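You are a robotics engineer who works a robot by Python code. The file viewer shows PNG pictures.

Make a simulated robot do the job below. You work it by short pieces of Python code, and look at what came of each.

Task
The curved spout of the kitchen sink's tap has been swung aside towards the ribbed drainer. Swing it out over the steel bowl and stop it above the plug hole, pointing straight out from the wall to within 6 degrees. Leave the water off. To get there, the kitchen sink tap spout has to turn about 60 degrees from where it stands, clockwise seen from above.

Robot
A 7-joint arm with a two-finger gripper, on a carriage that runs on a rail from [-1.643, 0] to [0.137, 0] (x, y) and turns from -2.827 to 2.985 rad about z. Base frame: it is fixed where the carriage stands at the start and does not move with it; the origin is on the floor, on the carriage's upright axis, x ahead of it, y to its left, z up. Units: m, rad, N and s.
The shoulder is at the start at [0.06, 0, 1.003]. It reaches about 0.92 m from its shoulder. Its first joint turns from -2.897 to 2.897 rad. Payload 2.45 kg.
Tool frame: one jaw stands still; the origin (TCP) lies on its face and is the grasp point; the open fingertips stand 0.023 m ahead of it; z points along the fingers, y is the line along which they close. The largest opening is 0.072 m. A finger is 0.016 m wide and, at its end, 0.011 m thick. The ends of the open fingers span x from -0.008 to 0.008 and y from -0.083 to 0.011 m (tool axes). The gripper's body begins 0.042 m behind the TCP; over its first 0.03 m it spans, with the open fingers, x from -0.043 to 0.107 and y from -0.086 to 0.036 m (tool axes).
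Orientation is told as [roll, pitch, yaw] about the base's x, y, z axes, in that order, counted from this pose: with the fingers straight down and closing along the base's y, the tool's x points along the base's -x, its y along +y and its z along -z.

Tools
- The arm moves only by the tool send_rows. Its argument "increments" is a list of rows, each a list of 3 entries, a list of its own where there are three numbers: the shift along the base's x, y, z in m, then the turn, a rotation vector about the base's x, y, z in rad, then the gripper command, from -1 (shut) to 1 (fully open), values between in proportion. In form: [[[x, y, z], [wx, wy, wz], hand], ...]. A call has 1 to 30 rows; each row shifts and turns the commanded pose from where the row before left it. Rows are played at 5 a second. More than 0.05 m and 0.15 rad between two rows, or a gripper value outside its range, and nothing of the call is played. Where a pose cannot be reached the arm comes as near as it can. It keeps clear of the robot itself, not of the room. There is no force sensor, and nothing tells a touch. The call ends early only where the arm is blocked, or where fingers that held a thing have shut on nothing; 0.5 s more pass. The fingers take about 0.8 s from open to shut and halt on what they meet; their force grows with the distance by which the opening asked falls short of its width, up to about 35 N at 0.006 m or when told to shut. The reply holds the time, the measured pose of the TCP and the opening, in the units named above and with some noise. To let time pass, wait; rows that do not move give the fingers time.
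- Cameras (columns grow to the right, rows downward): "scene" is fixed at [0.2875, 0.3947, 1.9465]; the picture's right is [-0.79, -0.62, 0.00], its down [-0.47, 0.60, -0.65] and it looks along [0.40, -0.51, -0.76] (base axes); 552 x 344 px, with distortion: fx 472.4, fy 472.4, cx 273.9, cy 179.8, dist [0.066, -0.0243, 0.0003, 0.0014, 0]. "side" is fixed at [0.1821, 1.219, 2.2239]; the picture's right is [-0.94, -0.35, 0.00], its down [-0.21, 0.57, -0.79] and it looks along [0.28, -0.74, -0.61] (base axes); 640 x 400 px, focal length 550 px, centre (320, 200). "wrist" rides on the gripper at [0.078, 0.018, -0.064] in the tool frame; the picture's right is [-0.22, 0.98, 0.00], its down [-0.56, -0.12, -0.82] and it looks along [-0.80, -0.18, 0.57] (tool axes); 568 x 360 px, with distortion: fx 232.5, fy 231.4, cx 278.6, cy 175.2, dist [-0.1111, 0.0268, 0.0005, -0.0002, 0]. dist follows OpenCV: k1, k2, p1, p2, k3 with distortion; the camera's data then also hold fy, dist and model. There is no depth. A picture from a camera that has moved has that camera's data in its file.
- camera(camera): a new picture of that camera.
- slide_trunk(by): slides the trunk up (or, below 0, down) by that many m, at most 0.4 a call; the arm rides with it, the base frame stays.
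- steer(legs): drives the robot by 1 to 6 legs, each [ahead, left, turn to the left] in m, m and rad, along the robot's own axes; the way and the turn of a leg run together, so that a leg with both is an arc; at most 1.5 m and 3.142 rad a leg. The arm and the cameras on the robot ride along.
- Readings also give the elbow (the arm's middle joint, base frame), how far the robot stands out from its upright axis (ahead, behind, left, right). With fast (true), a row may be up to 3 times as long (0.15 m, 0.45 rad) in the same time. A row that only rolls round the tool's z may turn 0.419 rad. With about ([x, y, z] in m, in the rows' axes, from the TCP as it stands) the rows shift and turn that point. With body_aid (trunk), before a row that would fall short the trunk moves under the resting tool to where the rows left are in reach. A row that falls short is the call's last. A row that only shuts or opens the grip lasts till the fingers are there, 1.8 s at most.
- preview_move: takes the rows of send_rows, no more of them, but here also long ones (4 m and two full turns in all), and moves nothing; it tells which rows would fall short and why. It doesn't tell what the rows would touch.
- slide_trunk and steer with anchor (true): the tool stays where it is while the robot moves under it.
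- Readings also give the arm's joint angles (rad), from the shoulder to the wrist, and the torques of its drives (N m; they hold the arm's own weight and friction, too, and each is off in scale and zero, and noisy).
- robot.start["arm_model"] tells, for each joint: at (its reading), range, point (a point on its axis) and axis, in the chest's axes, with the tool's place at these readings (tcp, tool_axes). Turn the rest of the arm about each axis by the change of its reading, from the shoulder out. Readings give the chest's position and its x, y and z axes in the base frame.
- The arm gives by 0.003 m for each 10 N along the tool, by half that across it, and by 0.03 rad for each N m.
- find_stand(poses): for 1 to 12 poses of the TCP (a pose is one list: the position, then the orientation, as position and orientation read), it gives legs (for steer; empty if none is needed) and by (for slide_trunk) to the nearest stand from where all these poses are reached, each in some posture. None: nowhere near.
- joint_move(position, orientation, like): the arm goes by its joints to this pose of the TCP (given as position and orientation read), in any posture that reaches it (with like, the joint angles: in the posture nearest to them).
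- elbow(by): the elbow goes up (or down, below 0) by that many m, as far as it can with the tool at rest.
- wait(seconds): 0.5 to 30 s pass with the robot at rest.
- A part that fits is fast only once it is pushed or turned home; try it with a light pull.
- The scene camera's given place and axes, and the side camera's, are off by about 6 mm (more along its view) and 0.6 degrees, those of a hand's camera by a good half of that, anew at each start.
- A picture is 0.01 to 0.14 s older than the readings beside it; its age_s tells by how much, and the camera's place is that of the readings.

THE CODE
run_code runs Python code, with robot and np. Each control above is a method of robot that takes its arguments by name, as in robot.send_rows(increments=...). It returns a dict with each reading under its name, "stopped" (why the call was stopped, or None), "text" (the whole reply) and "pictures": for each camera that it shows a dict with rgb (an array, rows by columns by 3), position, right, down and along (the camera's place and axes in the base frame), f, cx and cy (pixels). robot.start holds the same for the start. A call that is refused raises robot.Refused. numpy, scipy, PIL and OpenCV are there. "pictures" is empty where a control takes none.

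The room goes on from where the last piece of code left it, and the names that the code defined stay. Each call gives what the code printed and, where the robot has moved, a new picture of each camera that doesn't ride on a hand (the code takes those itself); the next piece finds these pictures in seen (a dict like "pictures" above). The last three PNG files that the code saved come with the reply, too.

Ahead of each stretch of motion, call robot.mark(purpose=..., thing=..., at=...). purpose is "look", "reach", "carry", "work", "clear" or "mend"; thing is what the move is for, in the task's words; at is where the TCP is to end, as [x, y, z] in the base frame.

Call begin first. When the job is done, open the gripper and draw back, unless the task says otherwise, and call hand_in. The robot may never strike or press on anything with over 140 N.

Request:
begin()

```text
The code runs in /workdir/runs/start0.
t: 0.0
position: [0.2997, -0.1838, 1.3278]
orientation: [0.001, 0.0, -0.002]
finger_gap: 0.0721
joint angles: [0.375, -0.122, -0.232, 1.501, -0.801, 2.194, -1.384]
joint torques: [0.25, -6.51, 0.64, -8.52, -0.12, -0.18, 0.05]
elbow: [0.0424, -0.0026, 1.4077]
trunk travel left (down, up): [-0.486, 0.104]
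robot x, y, heading: [0.0003, 0.0037, -0.002]
stands out: [0.355, 1.853, 0.229, 0.269]
chest position: [0.0001, -0.0005, 1.0029]
chest axes: [[1.0, 0.0, 0.0], [0.0, 1.0, 0.0], [0.0, 0.0, 1.0]]
at 0 s; pictures: scene, side
```

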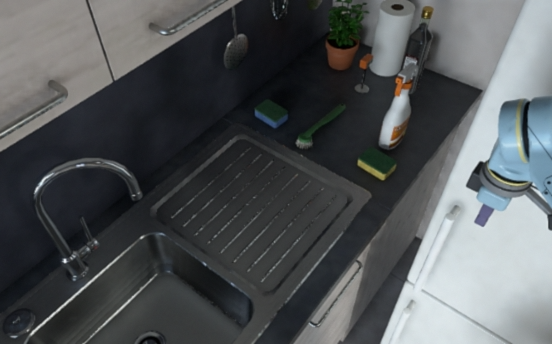

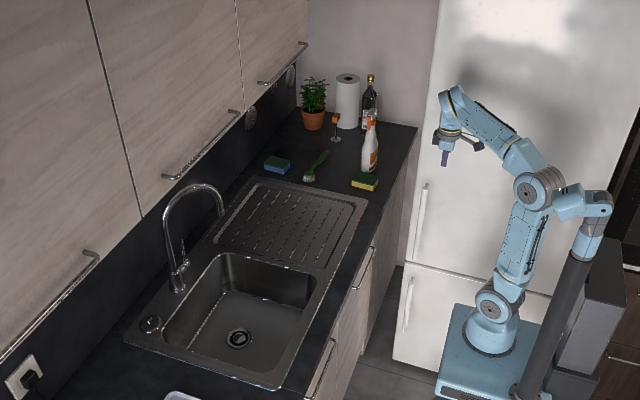

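```python
from PIL import Image
import cv2, json
print(robot.start.keys())
for k,v in robot.start.items():
    if k not in('pictures',): print(k, v)
pics={}
for c in ['scene','side','wrist']:
    r=robot.camera(camera=c)
    p=r['pictures'][c]; pics[c]=p
    print(c,{k:v for k,v in p.items() if k!='rgb'})
    im=Image.fromarray(p['rgb']); im.resize((im.width*2,im.height*2),Image.LANCZOS).save(f'{c}0.png')
```

```text
dict_keys(['stopped', 'text', 't', 'position', 'orientation', 'finger_gap', 'joint angles', 'joint torques', 'elbow', 'trunk travel left (down, up)', 'robot x, y, heading', 'stands out', 'chest position', 'chest axes', 'pictures', 'arm_model'])
stopped None
text t: 0.0
position: [0.2997, -0.1838, 1.3278]
orientation: [0.001, 0.0, -0.002]
finger_gap: 0.0721
joint angles: [0.375, -0.122, -0.232, 1.501, -0.801, 2.194, -1.384]
joint torques: [0.25, -6.51, 0.64, -8.52, -0.12, -0.18, 0.05]
elbow: [0.0424, -0.0026, 1.4077]
trunk travel left (down, up): [-0.486, 0.104]
robot x, y, heading: [0.0003, 0.0037, -0.002]
stands out: [0.355, 1.853, 0.229, 0.269]
chest position: [0.0001, -0.0005, 1.0029]
chest axes: [[1.0, 0.0, 0.0], [0.0, 1.0, 0.0], [0.0, 0.0, 1.0]]
t 0.0
position [0.2997, -0.1838, 1.3278]
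orientation [0.001, 0.0, -0.002]
finger_gap 0.0721
joint angles [0.375, -0.122, -0.232, 1.501, -0.801, 2.194, -1.384]
joint torques [0.25, -6.51, 0.64, -8.52, -0.12, -0.18, 0.05]
elbow [0.0424, -0.0026, 1.4077]
trunk travel left (down, up) [-0.486, 0.104]
robot x, y, heading [0.0003, 0.0037, -0.002]
stands out [0.355, 1.853, 0.229, 0.269]
chest position [0.0001, -0.0005, 1.0029]
chest axes [[1.0, 0.0, 0.0], [0.0, 1.0, 0.0], [0.0, 0.0, 1.0]]
arm_model {'at': [0.37455, -0.12252, -0.2323, 1.50081, -0.80163, 2.1944, -1.38352], 'range': [[-2.86234, 2.86234], [-1.46608, 2.05949], [-2.56563, 2.56563], [0.03491, 2.56563], [-2.86234, 2.86234], [-2.86234, 2.86234], [-3.00197, 3.00197]], 'point': [[0.06, 0.0, -0.1684], [0.06, 0.0, 0.0], [0.0462, 0.0055, 0.1208], [0.0451, -0.0036, 0.4074], [0.122, -0.0588, 0.4645], [0.2994, -0.1829, 0.5059], [0.2994, -0.1829, 0.4359]], 'axis': [[0.0, 0.0, -1.0], [0.3659, 0.9307, 0.0], [-0.1137, 0.0447, 0.9925], [0.5687, 0.8221, 0.0281], [0.8047, -0.5631, 0.1879], [0.851, 0.1611, -0.4999], [0.0003, 0.0, -1.0]], 'slides': [False, False, False, False, False, False, False], 'tcp': [0.2994, -0.1829, 0.3243], 'tool_axes': [[-1.0, 0.0002, -0.0003], [0.0002, 1.0, 0.0], [0.0003, 0.0, -1.0]]}
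scene {'position': array([0.2875, 0.3947, 1.9465]), 'right': array([-0.7867, -0.6173,  0.    ]), 'down': array([-0.4671,  0.5953, -0.6538]), 'along': array([ 0.4036, -0.5143, -0.7567]), 'f': 472.4, 'cx': 273.9, 'cy': 179.8, 'fy': 472.4, 'dist': array([ 0.066 , -0.0243,  0.0003,  0.0014,  0.    ]), 'model': 'radial', 'age_s': 0.024}
side {'position': array([0.1821, 1.219 , 2.2239]), 'right': array([-0.9365, -0.3506,  0.    ]), 'down': array([-0.2147,  0.5737, -0.7904]), 'along': array([ 0.2771, -0.7403, -0.6126]), 'f': 549.5, 'cx': 320.0, 'cy': 200.0, 'age_s': 0.025}
wrist {'position': array([ 0.2204, -0.1655,  1.3916]), 'right': array([ 0.2174,  0.9761, -0.    ]), 'down': array([ 0.5593, -0.1245,  0.8196]), 'along': array([ 0.7999, -0.1782, -0.573 ]), 'f': 232.5, 'cx': 278.6, 'cy': 175.2, 'fy': 231.4, 'dist': array([-0.1111,  0.0268,  0.0005, -0.0002,  0.    ]), 'model': 'radial', 'age_s': 0.018}
at 0 s; pictures: scene0.png, side0.png, wrist0.png
```

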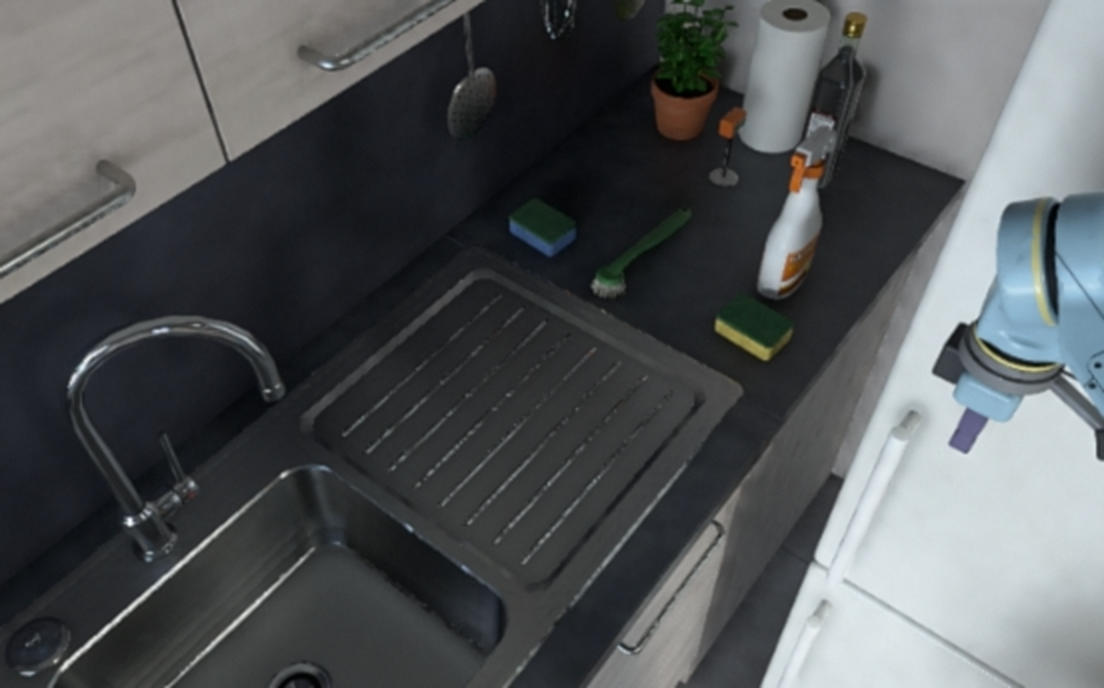

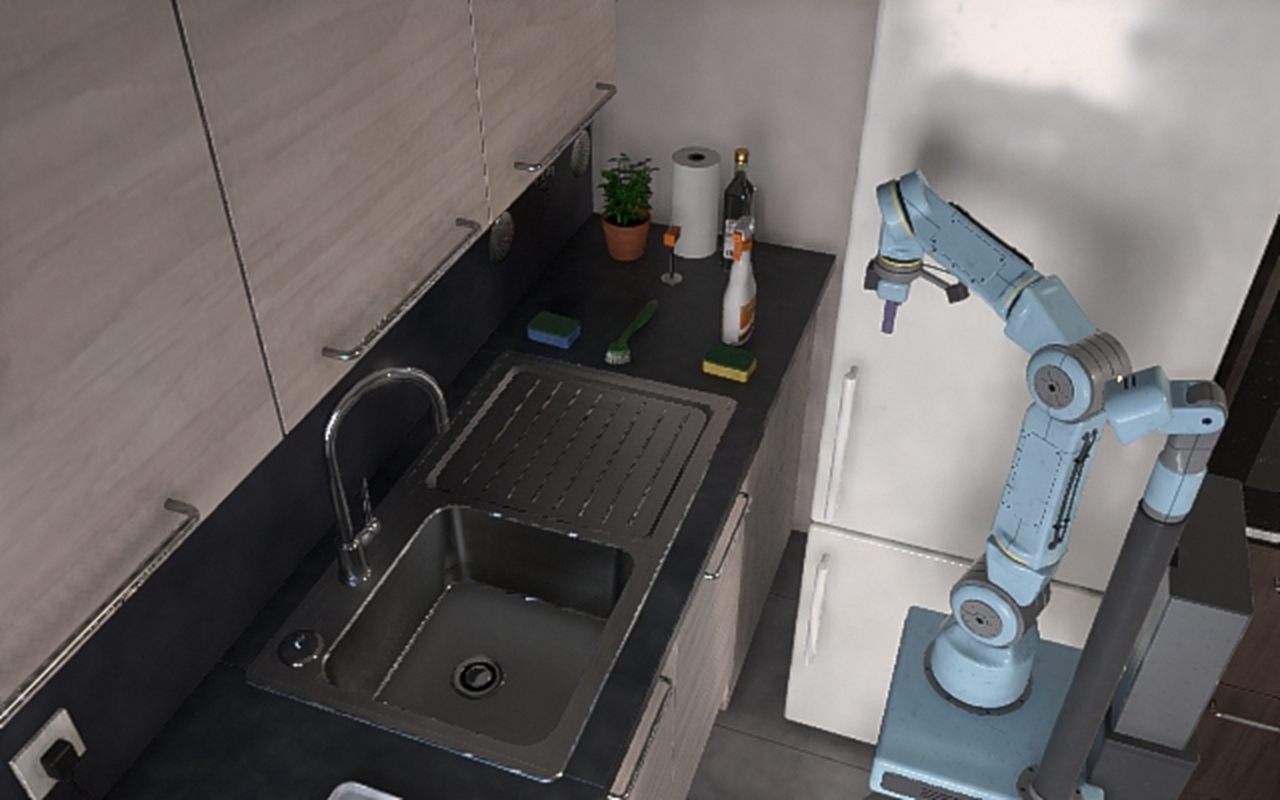

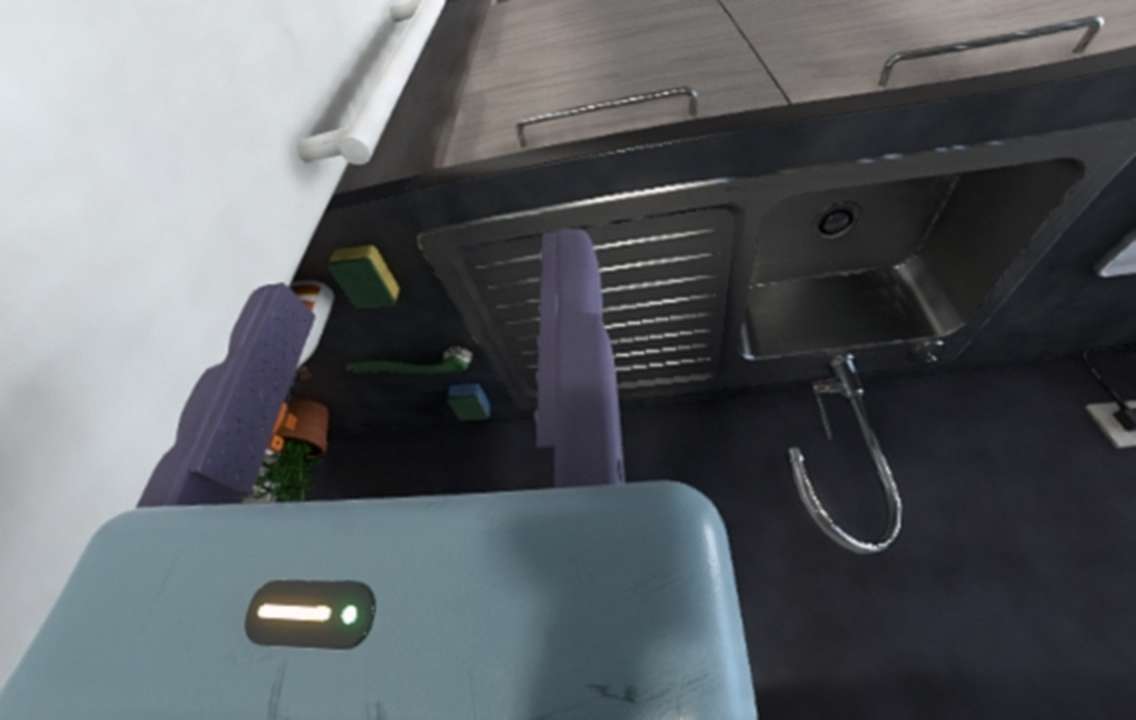

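```python
from PIL import ImageDraw
def avg(c,n=8):
    L=[robot.camera(camera=c)['pictures'][c] for _ in range(n)]
    p=dict(L[-1]); p['rgb']=np.mean([l['rgb'].astype(float) for l in L],0).round().astype(np.uint8)
    for k in ['position','right','down','along']: p[k]=np.mean([l[k] for l in L],0)
    return p
def crop(p,box,s,name,gain=1.0,pts=None,step=10):
    a=(255*(p['rgb']/255.)**gain).astype(np.uint8)
    im=Image.fromarray(a).crop(box).resize(((box[2]-box[0])*s,(box[3]-box[1])*s),Image.BICUBIC)
    d=ImageDraw.Draw(im)
    for x in range(-(-box[0]//step)*step,box[2],step):
        X=(x-box[0]+.5)*s; d.line([(X,0),(X,8)],fill='yellow'); d.text((X+2,8),str(x),fill='yellow')
    for y in range(-(-box[1]//step)*step,box[3],step):
        Y=(y-box[1]+.5)*s; d.line([(0,Y),(8,Y)],fill='yellow'); d.text((10,Y-4),str(y),fill='yellow')
    if pts is not None:
        for u,v in pts:
            X=(u-box[0]+.5)*s;Y=(v-box[1]+.5)*s; d.ellipse([X-1.5,Y-1.5,X+1.5,Y+1.5],fill='red')
    im.save(name)
P0={c:avg(c) for c in ['scene','side','wrist']}
crop(P0['scene'],(20,145,160,295),7,'a.png',0.7)
crop(P0['side'],(135,170,255,305),8,'b.png',0.7)
crop(P0['wrist'],(375,165,485,290),8,'c.png',0.7)
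```

```text
at 0 s; pictures: a.png, b.png, c.png
```

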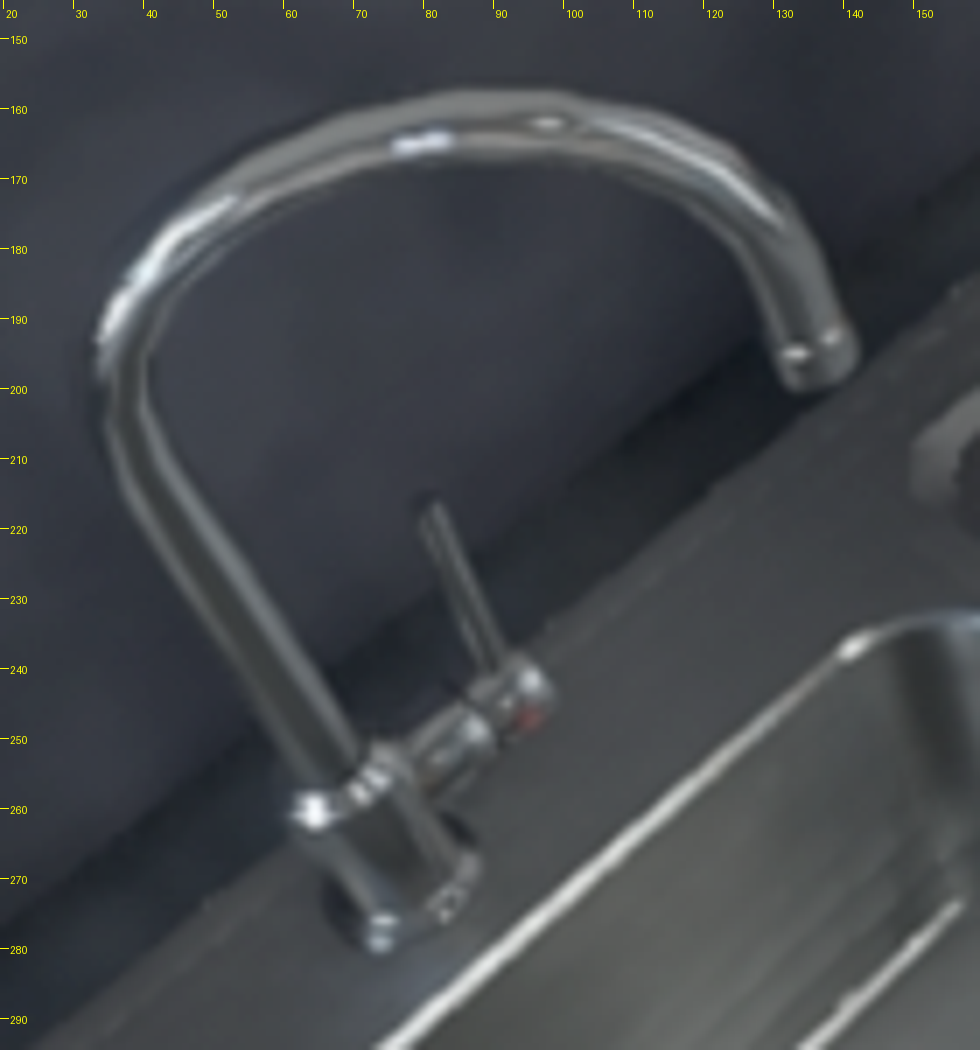

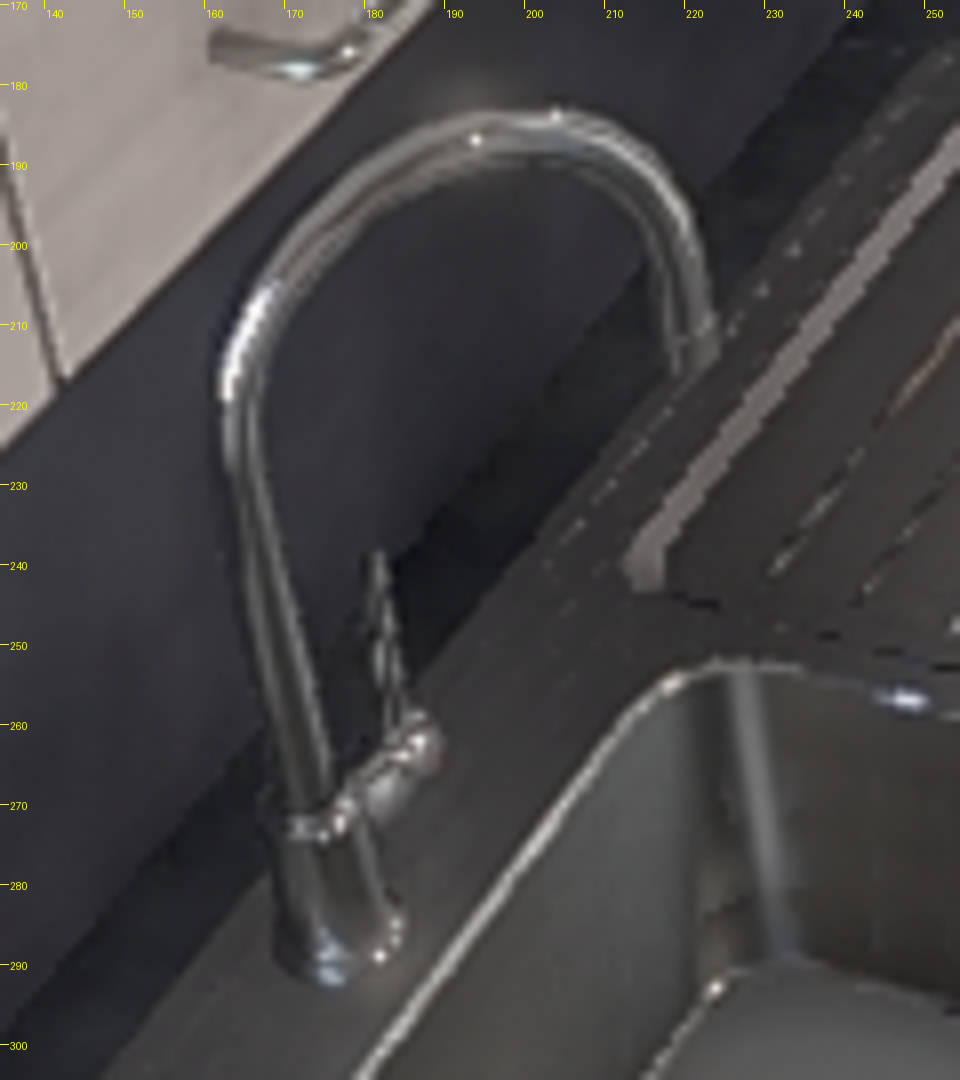

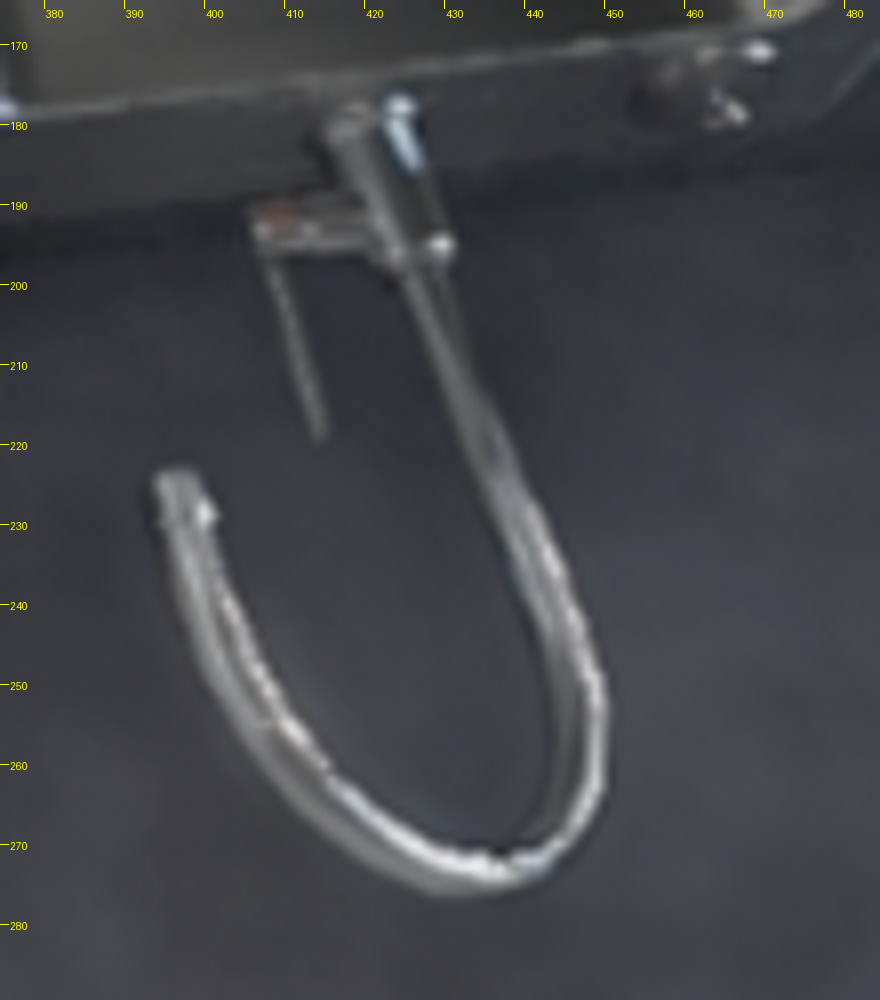

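```python
from scipy.optimize import least_squares
from scipy.spatial.transform import Rotation as Rot
def KD(p):
    K=np.array([[p['f'],0,p['cx']],[0,p.get('fy',p['f']),p['cy']],[0,0,1.]]); D=np.array(p.get('dist',np.zeros(5)),float); return K,D
def Rm(p): return np.array([p['right'],p['down'],p['along']],float)
def proj(p,X):
    X=np.atleast_2d(X).astype(float); K,D=KD(p); Y=(X-p['position'])@Rm(p).T
    return cv2.projectPoints(Y,np.zeros(3),np.zeros(3),K,D)[0].reshape(-1,2)
def ray(p,uv):
    K,D=KD(p); n=cv2.undistortPointsIter(np.array(uv,float).reshape(1,1,2),K,D,None,None,(3,100,1e-9)).ravel()
    d=np.array([n[0],n[1],1])@Rm(p); return d/np.linalg.norm(d)
def tri(P,obs):
    A=np.zeros((3,3));b=np.zeros(3)
    for c,uv in obs.items():
        d=ray(P[c],uv);M=np.eye(3)-np.outer(d,d);A+=M;b+=M@P[c]['position']
    X=np.linalg.solve(A,b); return X,{c:(proj(P[c],X)[0]-uv).round(1) for c,uv in obs.items()}
def onz(p,uv,z):
    d=ray(p,uv); return p['position']+d*(z-p['position'][2])/d[2]
pts={'outlet':{'scene':(136.5,195.5),'side':(221,213.5),'wrist':(396.5,224.5)},
'levertip':{'scene':(81.3,217.5),'side':(181.5,238.5),'wrist':(414.5,219)},
'bodytop':{'scene':(68.5,256),'side':(174,271),'wrist':(426.5,197)},
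'base':{'scene':(78.5,271.5),'side':(177.5,286.5),'wrist':(421,180)},
'plug':{'scene':(150,342),'side':(239,338),'wrist':(418,110.5)},
}
for k,o in pts.items(): 
    X,e=tri(P0,o); print(k,X.round(4),e)
crop(P0['scene'],(0,110,390,344),3,'a.png',0.6,step=20)
crop(P0['side'],(110,160,400,400),4,'b.png',0.6,step=20)
crop(P0['wrist'],(190,20,568,230),3,'c.png',0.6,step=20)
```

```text
outlet [0.9543 0.0532 1.1115] {'scene': array([-0.9, -2. ]), 'side': array([0.7, 0.4]), 'wrist': array([ 0.4, -0.7])}
levertip [1.0488 0.1513 1.0588] {'scene': array([-1.1, -3.2]), 'side': array([0.7, 0. ]), 'wrist': array([ 0.9, -1.7])}
bodytop [1.0475 0.2194 0.9784] {'scene': array([-1.7, -2.7]), 'side': array([ 1., -0.]), 'wrist': array([ 0.7, -1.5])}
base [1.0457 0.2203 0.9065] {'scene': array([-2., -2.]), 'side': array([1.4, 0.6]), 'wrist': array([ 0.1, -0.7])}
plug [0.845  0.2135 0.7333] {'scene': array([-2.2,  2. ]), 'side': array([ 0.9, -1. ]), 'wrist': array([-1. ,  0.1])}
at 0 s; pictures: a.png, b.png, c.png
```

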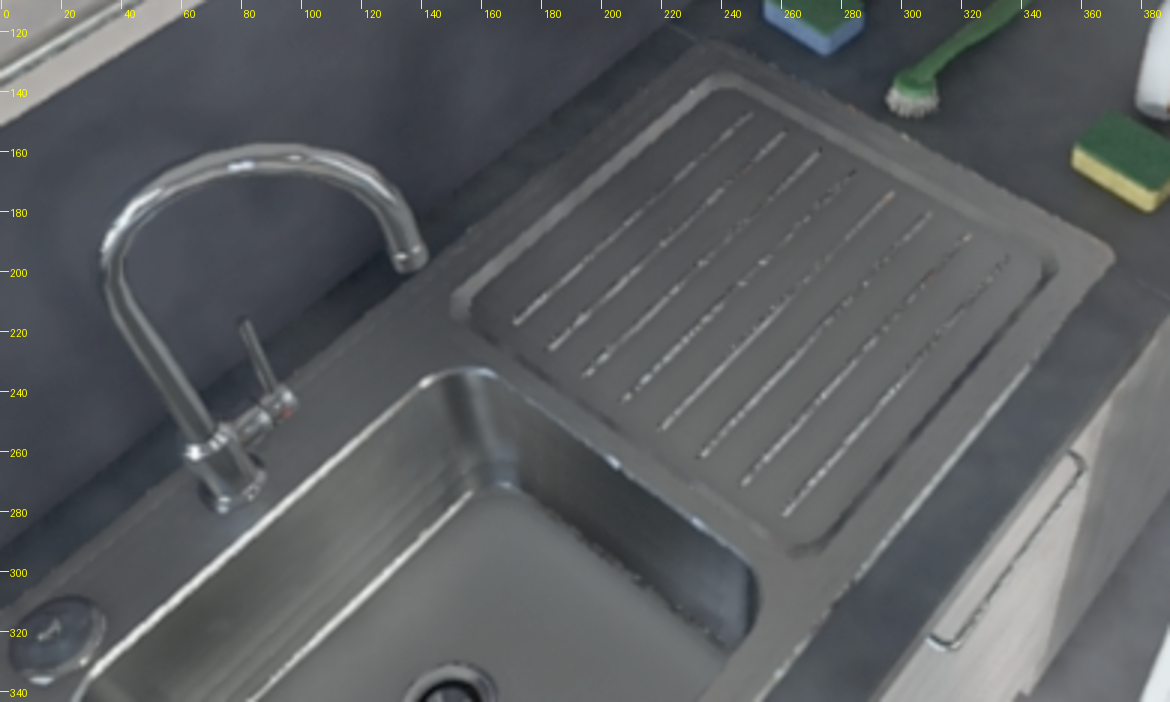

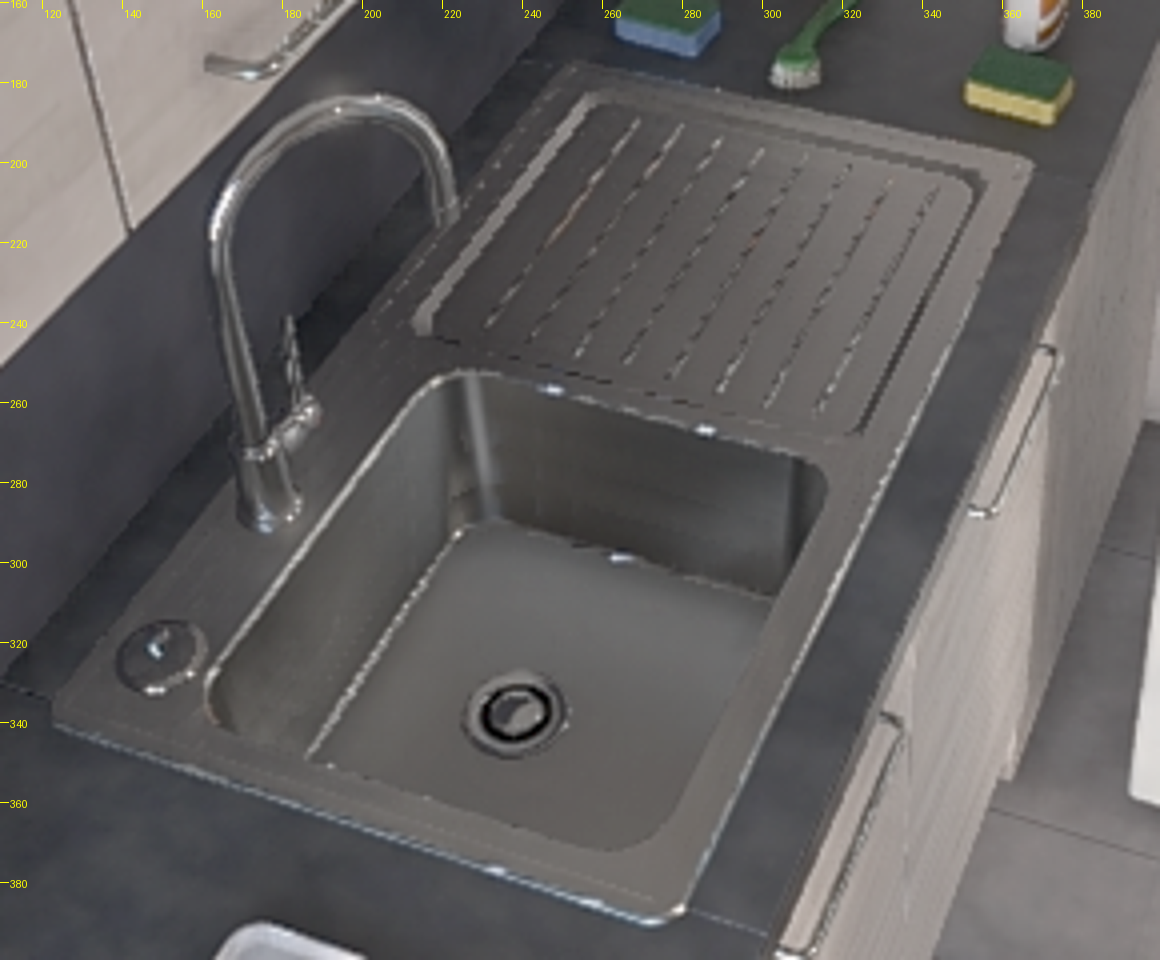

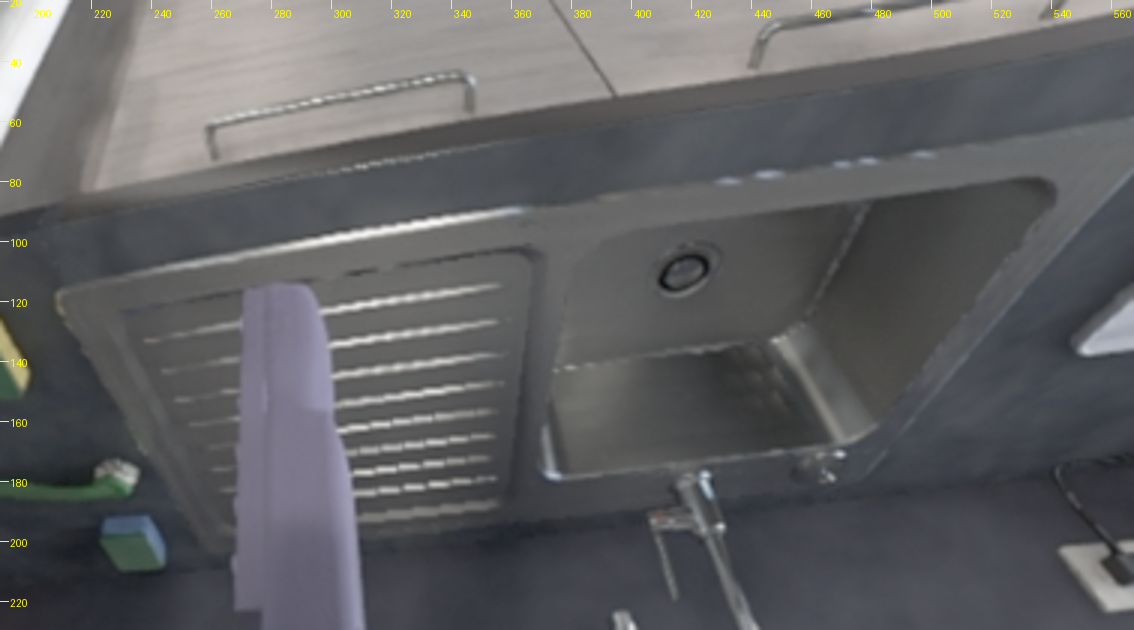

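```python
def cp(box,s,L): return [(x/s+box[0]-.5,y/s+box[1]-.5) for x,y in L]
curve={'scene':cp((20,145),7,[(325,755),(285,695),(225,600),(165,510),(133,440),(123,380),(138,300),(190,232),(270,175),(370,138),(480,122),(580,130),(680,168),(750,220),(785,280),(808,335)]),
'side':cp((135,170),8,[(307,780),(288,690),(266,580),(248,480),(243,400),(258,320),(305,240),(370,177),(450,140),(540,130),(615,155),(665,210),(683,280),(692,335)]),
'wrist':cp((375,165),8,[(428,285),(462,375),(498,465),(545,570),(575,660),(586,730),(578,795),(545,850),(490,875),(420,865),(350,825),(285,750),(235,660),(205,580),(188,520)])}
# lines parallel to the wall on the counter plane
lines={'backrim':{'scene':cp((0,110),3,[(100,670),(200,580),(300,488),(400,401)]),'side':cp((110,160),4,[(225,655),(280,580),(340,495),(400,413)]),'wrist':cp((190,20),3,[(600,474),(660,469),(750,458),(810,448)])},
'front':{'scene':cp((0,110),3,[(770,688),(870,565),(960,452),(1025,372)]),'side':cp((110,160),4,[(700,868),(780,697),(860,530),(940,362),(1020,198)]),'wrist':cp((190,20),3,[(130,274),(300,243),(500,212),(730,181),(920,154)])}}
pts2={k:v for k,v in pts.items() if k in('levertip','plug')}
pts2['plug']={'side':cp((110,160),4,[(516,712)])[0],'wrist':cp((190,20),3,[(684,272)])[0]}
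pts2['corner']={'scene':cp((0,110),3,[(1113,256)])[0],'side':cp((110,160),4,[(1033,163)])[0],'wrist':cp((190,20),3,[(57,295)])[0]}
pts2['brush']={'scene':cp((0,110),3,[(913,92)])[0],'side':cp((110,160),4,[(796,67)])[0],'wrist':cp((190,20),3,[(117,477)])[0]}
pts2['h1']={'scene':cp((0,110),3,[(930,638)])[0],'side':cp((110,160),4,[(970,510)])[0],'wrist':cp((190,20),3,[(470,111)])[0]}
pts2['h2']={'scene':cp((0,110),3,[(1068,452)])[0],'side':cp((110,160),4,[(1038,347)])[0],'wrist':cp((190,20),3,[(215,158)])[0]}
def adj(p,v):
    q=dict(p); R=Rot.from_rotvec(v[3:]).as_matrix(); q['position']=p['position']+v[:3]
    for k in['right','down','along']: q[k]=R@p[k]
    return q
def spout(m,n=1):
    px,py,a,R,zc,zo=m; d=np.array([-np.cos(a),-np.sin(a),0]); o=np.array([px,py,0]); Z=np.array([0,0,1.])
    L=[o+Z*z for z in np.linspace(0.9,zc,20*n)]+[o+d*R*(1-np.cos(t))+Z*(zc+R*np.sin(t)) for t in np.linspace(0,np.pi,30*n)[1:]]+[o+d*2*R+Z*z for z in np.linspace(zc,zo,5*n)[1:]]
    return np.array(L)
def dpoly(U,q):
    A=U[:-1];B=U[1:];AB=B-A;t=np.clip(((q-A)*AB).sum(1)/((AB**2).sum(1)+1e-12),0,1);D=q-(A+AB*t[:,None]);i=np.argmin((D**2).sum(1))
    return np.linalg.norm(D[i])*np.sign(AB[i,0]*D[i,1]-AB[i,1]*D[i,0])
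cams=['scene','side','wrist']; names=list(pts2)
def res(x):
    P={c:adj(P0[c],x[6*i:6*i+6]) for i,c in enumerate(cams)}
    r=[]
    for i,c in enumerate(cams):
        s=1 if c!='wrist' else .6
        r+=list(x[6*i:6*i+3]/(0.005*s))+list(x[6*i+3:6*i+6]/(0.007*s))
    m=x[18:24]; S=spout(m); zc,wa,xb,xf,zt=x[24:29]
    for c in cams:
        U=proj(P[c],S); r+=[dpoly(U,np.array(q))/.6 for q in curve[c]]
        r+=list((U[-1]-pts['outlet'][c])/1.2)
        r+=list((proj(P[c],[m[0],m[1],zt])[0]-pts['bodytop'][c])/1.)
        r+=list((proj(P[c],[m[0],m[1],zc+.003])[0]-pts['base'][c])/1.2)
        for k,x0 in(('backrim',xb),('front',xf)):
            Ln=np.array([[x0-np.tan(wa)*y,y,zc] for y in np.linspace(-.45,.5,25)]);U=proj(P[c],Ln)
            r+=[dpoly(U,np.array(q))/.7 for q in lines[k][c]]
    for j,k in enumerate(names):
        for c,uv in pts2[k].items(): r+=list((proj(P[c],x[29+3*j:32+3*j])[0]-uv)/1.)
    return np.array(r)
x0=np.r_[np.zeros(18),[1.047,.219,1.06,.095,1.16,1.11],[.905,0,1.0,.6,.978],np.concatenate([tri(P0,pts2[k])[0] for k in names])]
sol=least_squares(res,x0,loss='soft_l1',x_scale=.01); X=sol.x
sd=np.sqrt(np.diag(np.linalg.inv(sol.jac.T@sol.jac)))
print('cams',X[:18].reshape(3,6).round(4)); print('spout',X[18:24].round(4),sd[18:24].round(4),np.degrees(X[20])); print('z,wall',X[24:29].round(4),sd[24:29].round(4))
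for j,k in enumerate(names): print(k,X[29+3*j:32+3*j].round(4))
print('rms',np.sqrt(np.mean(sol.fun**2)),np.abs(sol.fun).max())
PA={c:adj(P0[c],X[6*i:6*i+6]) for i,c in enumerate(cams)}
# wall cupboards
for k,o in {'door gap bottom':{'scene':(113.5,80.5),'side':(142,217)},'handle end':{'scene':(52,82.5),'side':(84,251)},'handle2 end':{'scene':(151,26),'side':(161,175)},'handle end b':{'scene':(52,82.5),'side':(229,111)},'gap b':{'scene':(113.5,80.5),'side':(244,113)},'h2b':{'scene':(151,26),'side':(258,83)}}.items(): print(k,tri(PA,o))
S=spout(X[18:24])
crop(P0['scene'],(20,145,160,295),6,'a.png',0.7,proj(PA['scene'],S))
crop(P0['side'],(135,170,255,305),6,'b.png',0.7,proj(PA['side'],S))
crop(P0['wrist'],(375,165,485,290),6,'c.png',0.7,proj(PA['wrist'],S))
```

```text
cams [[-0.0007 -0.0032  0.0013  0.0006 -0.0023 -0.0064]
 [-0.0002  0.0007 -0.0001 -0.0022  0.0044 -0.0047]
 [ 0.0003  0.0008 -0.0004 -0.0054  0.0041  0.0038]]
spout [1.0381 0.215  1.0516 0.0941 1.1654 1.1148] [0.0059 0.0048 0.0096 0.0007 0.0056 0.0065] 60.250886919182705
z,wall [0.904  0.0045 0.9972 0.5837 0.9808] [0.0078 0.0052 0.0068 0.0045 0.0073]
levertip [1.0403 0.1473 1.0601]
plug [0.8362 0.212  0.7328]
corner [ 0.5902 -0.4447  0.9041]
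brush [ 0.8579 -0.4937  0.9211]
h1 [ 0.5307 -0.0628  0.82  ]
h2 [ 0.5323 -0.2832  0.8229]
rms 0.6750038483251279 2.5998221670058967
door gap bottom (array([ 1.60626334, -0.32792657,  0.75812748]), {'scene': array([ 1.9, 30.3]), 'side': array([ -4.4, -24.8])})
handle end (array([ 1.7548696 , -0.13707166,  0.73692007]), {'scene': array([-2.4, 43.1]), 'side': array([ -1.5, -37.1])})
handle2 end (array([ 1.55272604, -0.48166008,  0.91606765]), {'scene': array([-4. , 35.6]), 'side': array([  0.3, -28.3])})
handle end b (array([0.79716411, 0.1818643 , 1.57834665]), {'scene': array([0.4, 0.9]), 'side': array([-0.1, -0.4])})
gap b (array([0.80322508, 0.0975579 , 1.52840473]), {'scene': array([0.3, 0.7]), 'side': array([-0.1, -0.3])})
h2b (array([0.79687417, 0.01863502, 1.57862923]), {'scene': array([0.2, 0.8]), 'side': array([-0.1, -0.4])})
at 0 s; pictures: a.png, b.png, c.png
```

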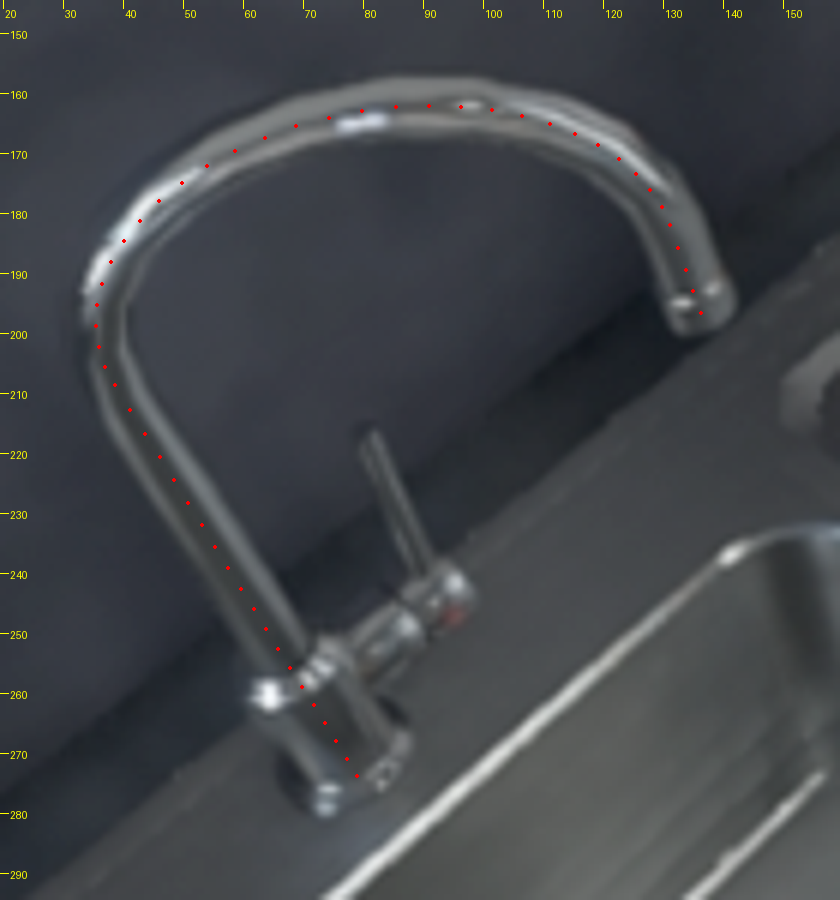

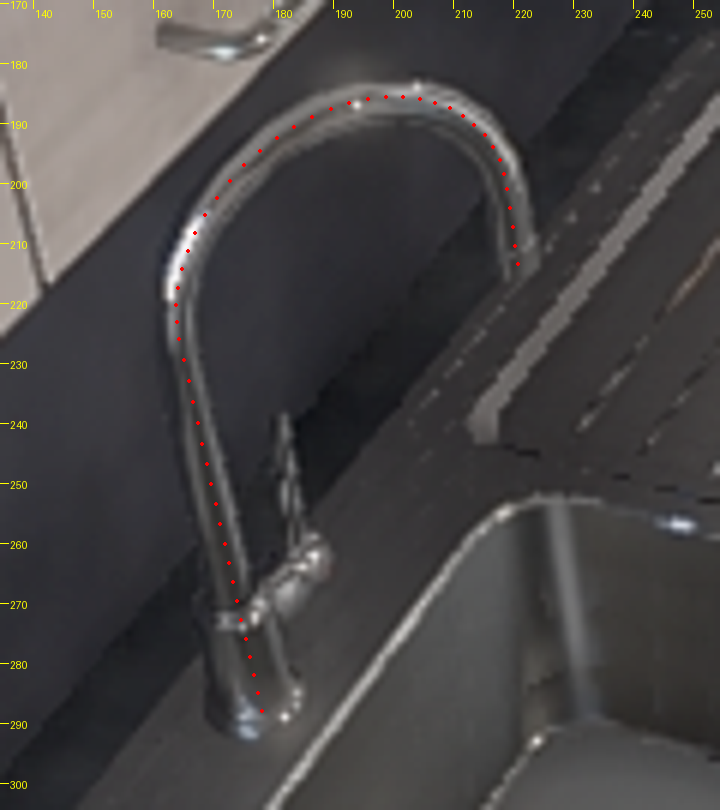

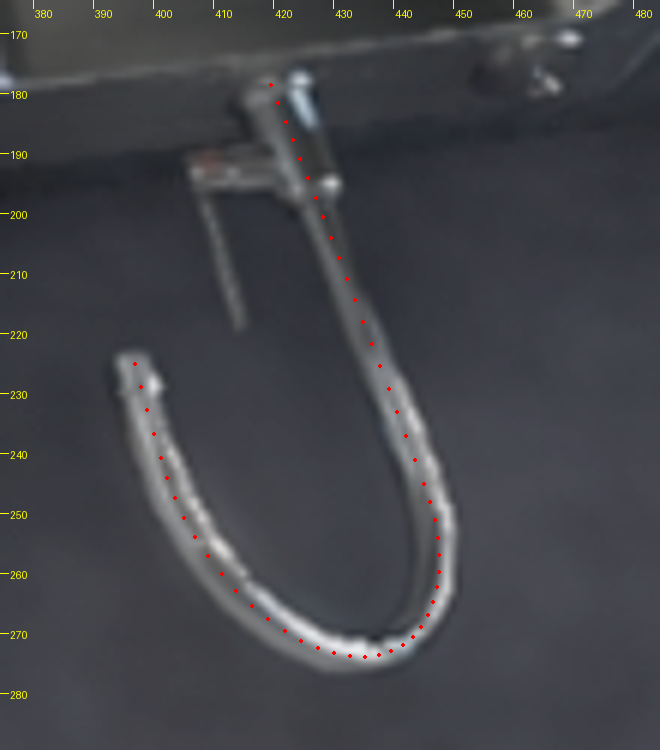

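```python
print('fridge handle top',tri(PA,{'scene':(450,216),'side':(425,189),'wrist':(178,75)}))
print('fridge handle root',tri(PA,{'scene':(457,208),'side':(427,185),'wrist':(152,75)}))
print('counter front',onz(PA['side'],(382,206),.904),onz(PA['side'],(303,392),.904),'wall',onz(PA['side'],(110,330),.904))
piv=X[18:20].copy(); a0=X[20]; Rr=2*X[21]
R0=np.diag([-1.,1,-1])
def Rtool(o): return Rot.from_euler('xyz',o).as_matrix()@R0
def gp(a,head,pitch,z=1.15,side=0.0095,back=0):
    o=[0,np.radians(pitch),np.radians(head)];R=Rtool(o)
    c=np.array([piv[0]-Rr*np.cos(a),piv[1]-Rr*np.sin(a),z])
    return list(c+R[:,1]*side-R[:,2]*back)+o
for h0 in (30,40,50,60):
  for pitch in (-70,-80):
    poses=[gp(a0,h0,pitch,back=.09)]+[gp(a0*(1-t),h0-60*t,pitch) for t in (0,.33,.66,1)]+[gp(0,h0-60,pitch,back=.12)]
    r=robot.find_stand(poses=[[float(v) for v in p] for p in poses]); print(h0,pitch,r['text'])
```

```text
fridge handle top (array([ 0.36617252, -0.34980502,  1.08610501]), {'scene': array([-0.2,  1.2]), 'side': array([-0.2, -0.3]), 'wrist': array([-0.9,  0.6])})
fridge handle root (array([ 0.36604066, -0.40215195,  1.06523951]), {'scene': array([-0. ,  0.2]), 'side': array([0.2, 0.2]), 'wrist': array([-0.2,  0.8])})
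counter front [ 0.52814813 -0.43098888  0.904     ] [0.51560984 0.42947159 0.904     ] wall [1.13496488 0.43693322 0.904     ]
30 -70 legs: [[0.1339, 0.0, 0.0]]
by: 0.1
30 -80 legs: [[0.1339, 0.0, 0.0]]
by: 0.1
40 -70 legs: [[0.1339, 0.0, 0.0]]
by: 0.1
40 -80 legs: [[0.1339, 0.0, 0.0]]
by: 0.1
50 -70 legs: [[0.1339, 0.0, 0.0]]
by: 0.1
50 -80 legs: [[0.1339, 0.0, 0.0]]
by: 0.1
60 -70 legs: [[0.1339, 0.0, 0.0]]
by: 0.1
60 -80 legs: [[0.1339, 0.0, 0.0]]
by: 0.1
at 0 s; pictures: scene, side
```

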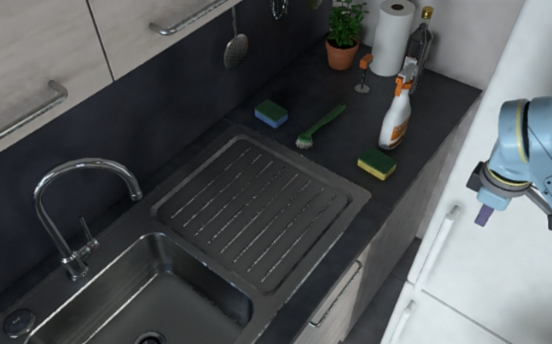

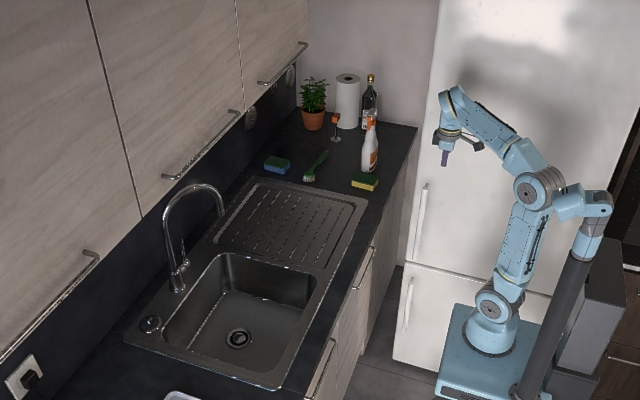

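```python
AM=robot.start['arm_model']
def fk(q,chest):
    R=np.eye(3);t=np.zeros(3);P=[];A=[]
    for i in range(7):
        p=R@np.array(AM['point'][i])+t;a=R@np.array(AM['axis'][i]);a/=np.linalg.norm(a);P.append(p+chest);A.append(a)
        Q=Rot.from_rotvec(a*(q[i]-AM['at'][i])).as_matrix();R=Q@R;t=Q@(t-p)+p
    return R@np.array(AM['tcp'])+t+chest,R@np.array(AM['tool_axes']).T,np.array(P),np.array(A)
def ik(q,p,R,chest):
    q=np.array(q,float);rg=np.array(AM['range'])
    for _ in range(60):
        t,Rt,P,A=fk(q,chest);e=np.r_[p-t,.3*Rot.from_matrix(R@Rt.T).as_rotvec()]
        if np.linalg.norm(e)<1e-5:break
        J=np.vstack([np.cross(A,t-P).T,.3*A.T]);q=np.clip(q+J.T@np.linalg.solve(J@J.T+1e-4*np.eye(6),e),rg[:,0],rg[:,1])
    return q,np.linalg.norm(e)
def PR(v): return np.array(v[:3]),Rtool(v[3:])
def lin(A,B,n):
    w=Rot.from_matrix(B[1]@A[1].T).as_rotvec()
    return [(A[0]+(B[0]-A[0])*s,Rot.from_rotvec(w*s).as_matrix()@A[1]) for s in np.linspace(0,1,n+1)[1:]]
np.set_printoptions(suppress=True,precision=4,linewidth=160)
for dz in (0,):
 for h0,pitch in ((35,-60),(45,-60),(55,-60),(45,-55),(45,-70)):
    ch=np.array([.134,0,1.003+dz]);q=np.array(AM['at']);A=fk(q,ch)[:2]
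    path=lin(A,PR(gp(a0,h0,pitch,1.155,back=.09)),20)+lin(PR(gp(a0,h0,pitch,1.155,back=.09)),PR(gp(a0,h0,pitch,1.155)),4)+[PR(gp(a0*(1-t),h0-60*t,pitch,1.155)) for t in np.linspace(0,1,13)[1:]]+[PR(gp(0,h0-60,pitch,1.155,back=b)) for b in(.03,.06,.09,.12)]
    print(dz,h0,pitch)
    for i,(p,R) in enumerate(path):
        q,e=ik(q,p,R,ch)
        if i in(9,19,23,27,31,35,39): print('  ',i,q.round(2),round(e,4),fk(q,ch)[2][3].round(2),fk(q,ch)[2][5].round(2))
```

```text
0 35 -60
   9 [ 0.24  0.08 -0.09  1.56  0.03  1.34 -1.09] 0.0 [ 0.26 -0.02  1.4 ] [ 0.57 -0.12  1.42]
   19 [ 0.25  0.52  0.18  1.31  0.75  0.79 -1.52] 0.0 [ 0.42 -0.05  1.34] [ 0.75 -0.08  1.29]
   23 [ 0.12  0.71  0.14  1.1   0.72  0.72 -1.42] 0.0 [ 0.49 -0.03  1.29] [ 0.81 -0.03  1.25]
   27 [-0.16  0.52 -0.08  1.45  0.85  0.24 -1.01] 0.0 [0.43 0.04 1.34] [0.74 0.06 1.25]
   31 [-0.92  0.69 -1.01  1.49  0.73  0.3  -0.31] 0.0 [0.39 0.2  1.3 ] [0.71 0.17 1.25]
   35 [-1.1   1.1  -1.55  1.24  0.53  0.83  0.21] 0.0 [0.39 0.31 1.19] [0.71 0.29 1.25]
   39 [-1.36  1.03 -1.71  1.36  0.4   0.95  0.21] 0.0 [0.3  0.33 1.22] [0.62 0.33 1.31]
0 45 -60
   9 [ 0.25  0.12 -0.11  1.52  0.06  1.43 -1.23] 0.0 [ 0.28 -0.03  1.4 ] [ 0.58 -0.14  1.42]
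   19 [ 0.26  0.61  0.14  1.16  0.68  1.07 -1.69] 0.0 [ 0.45 -0.06  1.31] [ 0.77 -0.11  1.29]
   23 [ 0.14  0.77  0.12  0.99  0.68  0.97 -1.59] 0.0 [ 0.5  -0.04  1.27] [ 0.83 -0.05  1.25]
   27 [-0.03  0.54  0.05  1.42  0.95  0.39 -1.34] 0.0 [0.43 0.01 1.33] [0.75 0.04 1.25]
   31 [-0.71  0.55 -0.66  1.53  0.85  0.19 -0.64] 0.0 [0.39 0.14 1.33] [0.7  0.15 1.25]
   35 [-1.12  0.99 -1.43  1.34  0.67  0.62  0.  ] 0.0 [0.38 0.29 1.22] [0.7  0.26 1.25]
   39 [-1.43  0.9  -1.63  1.52  0.54  0.71  0.02] 0.0 [0.28 0.31 1.26] [0.6  0.29 1.31]
0 55 -60
   9 [ 0.27  0.16 -0.12  1.47  0.06  1.53 -1.37] 0.0 [ 0.29 -0.03  1.4 ] [ 0.59 -0.15  1.42]
   19 [ 0.28  0.72  0.12  0.94  0.57  1.36 -1.81] 0.0 [ 0.48 -0.08  1.28] [ 0.8  -0.14  1.29]
   23 [ 0.15  0.85  0.11  0.83  0.6   1.24 -1.72] 0.0 [ 0.52 -0.05  1.24] [ 0.85 -0.07  1.25]
   27 [ 0.04  0.57  0.09  1.37  0.94  0.61 -1.54] 0.0 [ 0.44 -0.01  1.33] [0.76 0.01 1.25]
   31 [-0.4   0.48 -0.25  1.54  0.98  0.18 -1.  ] 0.0 [0.4  0.08 1.35] [0.71 0.12 1.25]
   35 [-1.09  0.83 -1.22  1.43  0.78  0.43 -0.24] 0.0 [0.37 0.26 1.27] [0.69 0.24 1.25]
   39 [-1.45  0.71 -1.5   1.64  0.64  0.49 -0.19] 0.0 [0.26 0.26 1.31] [0.59 0.25 1.31]
0 45 -55
   9 [ 0.25  0.13 -0.1   1.47 -0.01  1.48 -1.22] 0.0 [ 0.28 -0.03  1.4 ] [ 0.59 -0.13  1.43]
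   19 [ 0.23  0.63  0.13  1.06  0.51  1.13 -1.56] 0.0 [ 0.46 -0.06  1.31] [ 0.78 -0.1   1.31]
   23 [ 0.12  0.79  0.11  0.91  0.52  1.04 -1.47] 0.0 [ 0.51 -0.03  1.26] [ 0.83 -0.05  1.26]
   27 [-0.09  0.55 -0.03  1.36  0.69  0.5  -1.1 ] 0.0 [0.44 0.02 1.33] [0.76 0.04 1.26]
   31 [-0.69  0.56 -0.65  1.46  0.52  0.33 -0.38] 0.0 [0.39 0.13 1.33] [0.71 0.15 1.26]
   35 [-1.06  0.88 -1.24  1.29  0.38  0.67  0.16] 0.0 [0.38 0.26 1.25] [0.71 0.26 1.26]
   39 [-1.36  0.76 -1.45  1.43  0.24  0.78  0.19] 0.0 [0.29 0.27 1.29] [0.61 0.29 1.33]
0 45 -70
   9 [ 0.27  0.09 -0.13  1.6   0.19  1.34 -1.28] 0.0 [ 0.27 -0.02  1.4 ] [ 0.57 -0.15  1.4 ]
   19 [ 0.31  0.59  0.16  1.32  1.02  1.02 -1.99] 0.0 [ 0.44 -0.07  1.32] [ 0.76 -0.12  1.25]
   23 [ 0.17  0.75  0.14  1.11  1.02  0.91 -1.88] 0.0 [ 0.5  -0.05  1.27] [ 0.82 -0.06  1.22]
   27 [ 0.08  0.54  0.21  1.53  1.77  0.34 -2.17] 0.0 [ 0.43 -0.01  1.33] [0.74 0.03 1.22]
   31 [-0.7   0.53 -0.61  1.63  2.86  0.18 -2.66] 0.0 [0.39 0.13 1.34] [0.69 0.14 1.22]
   35 [-1.09  0.82 -1.09  1.44  2.86 -0.27 -1.93] 0.0 [0.37 0.26 1.27] [0.69 0.27 1.22]
   39 [-1.48  0.72 -1.34  1.67  2.83 -0.33 -1.87] 0.0 [0.26 0.27 1.3 ] [0.58 0.3  1.26]
at 0 s; pictures: none, as the robot has not moved
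```

```python
H0,PIT,ZG=47,-57,1.155
robot.mark(purpose='reach',thing='kitchen sink tap spout',at=[float(v) for v in gp(a0,H0,PIT,ZG)[:3]])
r=robot.steer(legs=[[0.133,0,0]]); print(r['text'])
cur=(np.array(r['position']),Rtool(r['orientation']))
def rows(start,path,g):
    out=[];A=start
    gs=g if hasattr(g,'__len__') else [g]*len(path)
    for B,h in zip(path,gs):
        out.append([[float(v) for v in B[0]-A[0]],[float(v) for v in Rot.from_matrix(B[1]@A[1].T).as_rotvec()],float(h)]);A=B
    return out
pre=PR(gp(a0,H0,PIT,ZG,side=.025,back=.085))
path=lin(cur,pre,6)+[PR(gp(a0*(1-t),H0-60*t,PIT,ZG)) for t in np.linspace(0,1,13)]+[PR(gp(0,H0-60,PIT,ZG,side=.025,back=b)) for b in(.03,.06,.09,.14)]
print(robot.preview_move(increments=rows(cur,path,1))['text'])
W1=avg('wrist'); crop(W1,(0,0,568,360),2,'c.png',.7,step=40)
```

```text
t: 1.5
position: [0.4309, -0.1836, 1.3272]
orientation: [0.001, 0.0, -0.003]
finger_gap: 0.0721
joint angles: [0.375, -0.122, -0.232, 1.501, -0.801, 2.194, -1.384]
joint torques: [0.33, -6.45, 0.63, -8.43, -0.1, -0.23, 0.09]
elbow: [0.1788, -0.0029, 1.4098]
trunk travel left (down, up): [-0.486, 0.104]
robot x, y, heading: [0.132, 0.0009, -0.004]
stands out: [0.356, 1.985, 0.229, 0.269]
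chest position: [0.1309, 0.0013, 1.0032]
chest axes: [[1.0, -0.0019, -0.0002], [0.0019, 1.0, 0.0], [0.0002, 0.0, 1.0]]
every row is in reach
at 2 s; pictures: scene, side, c.png
```

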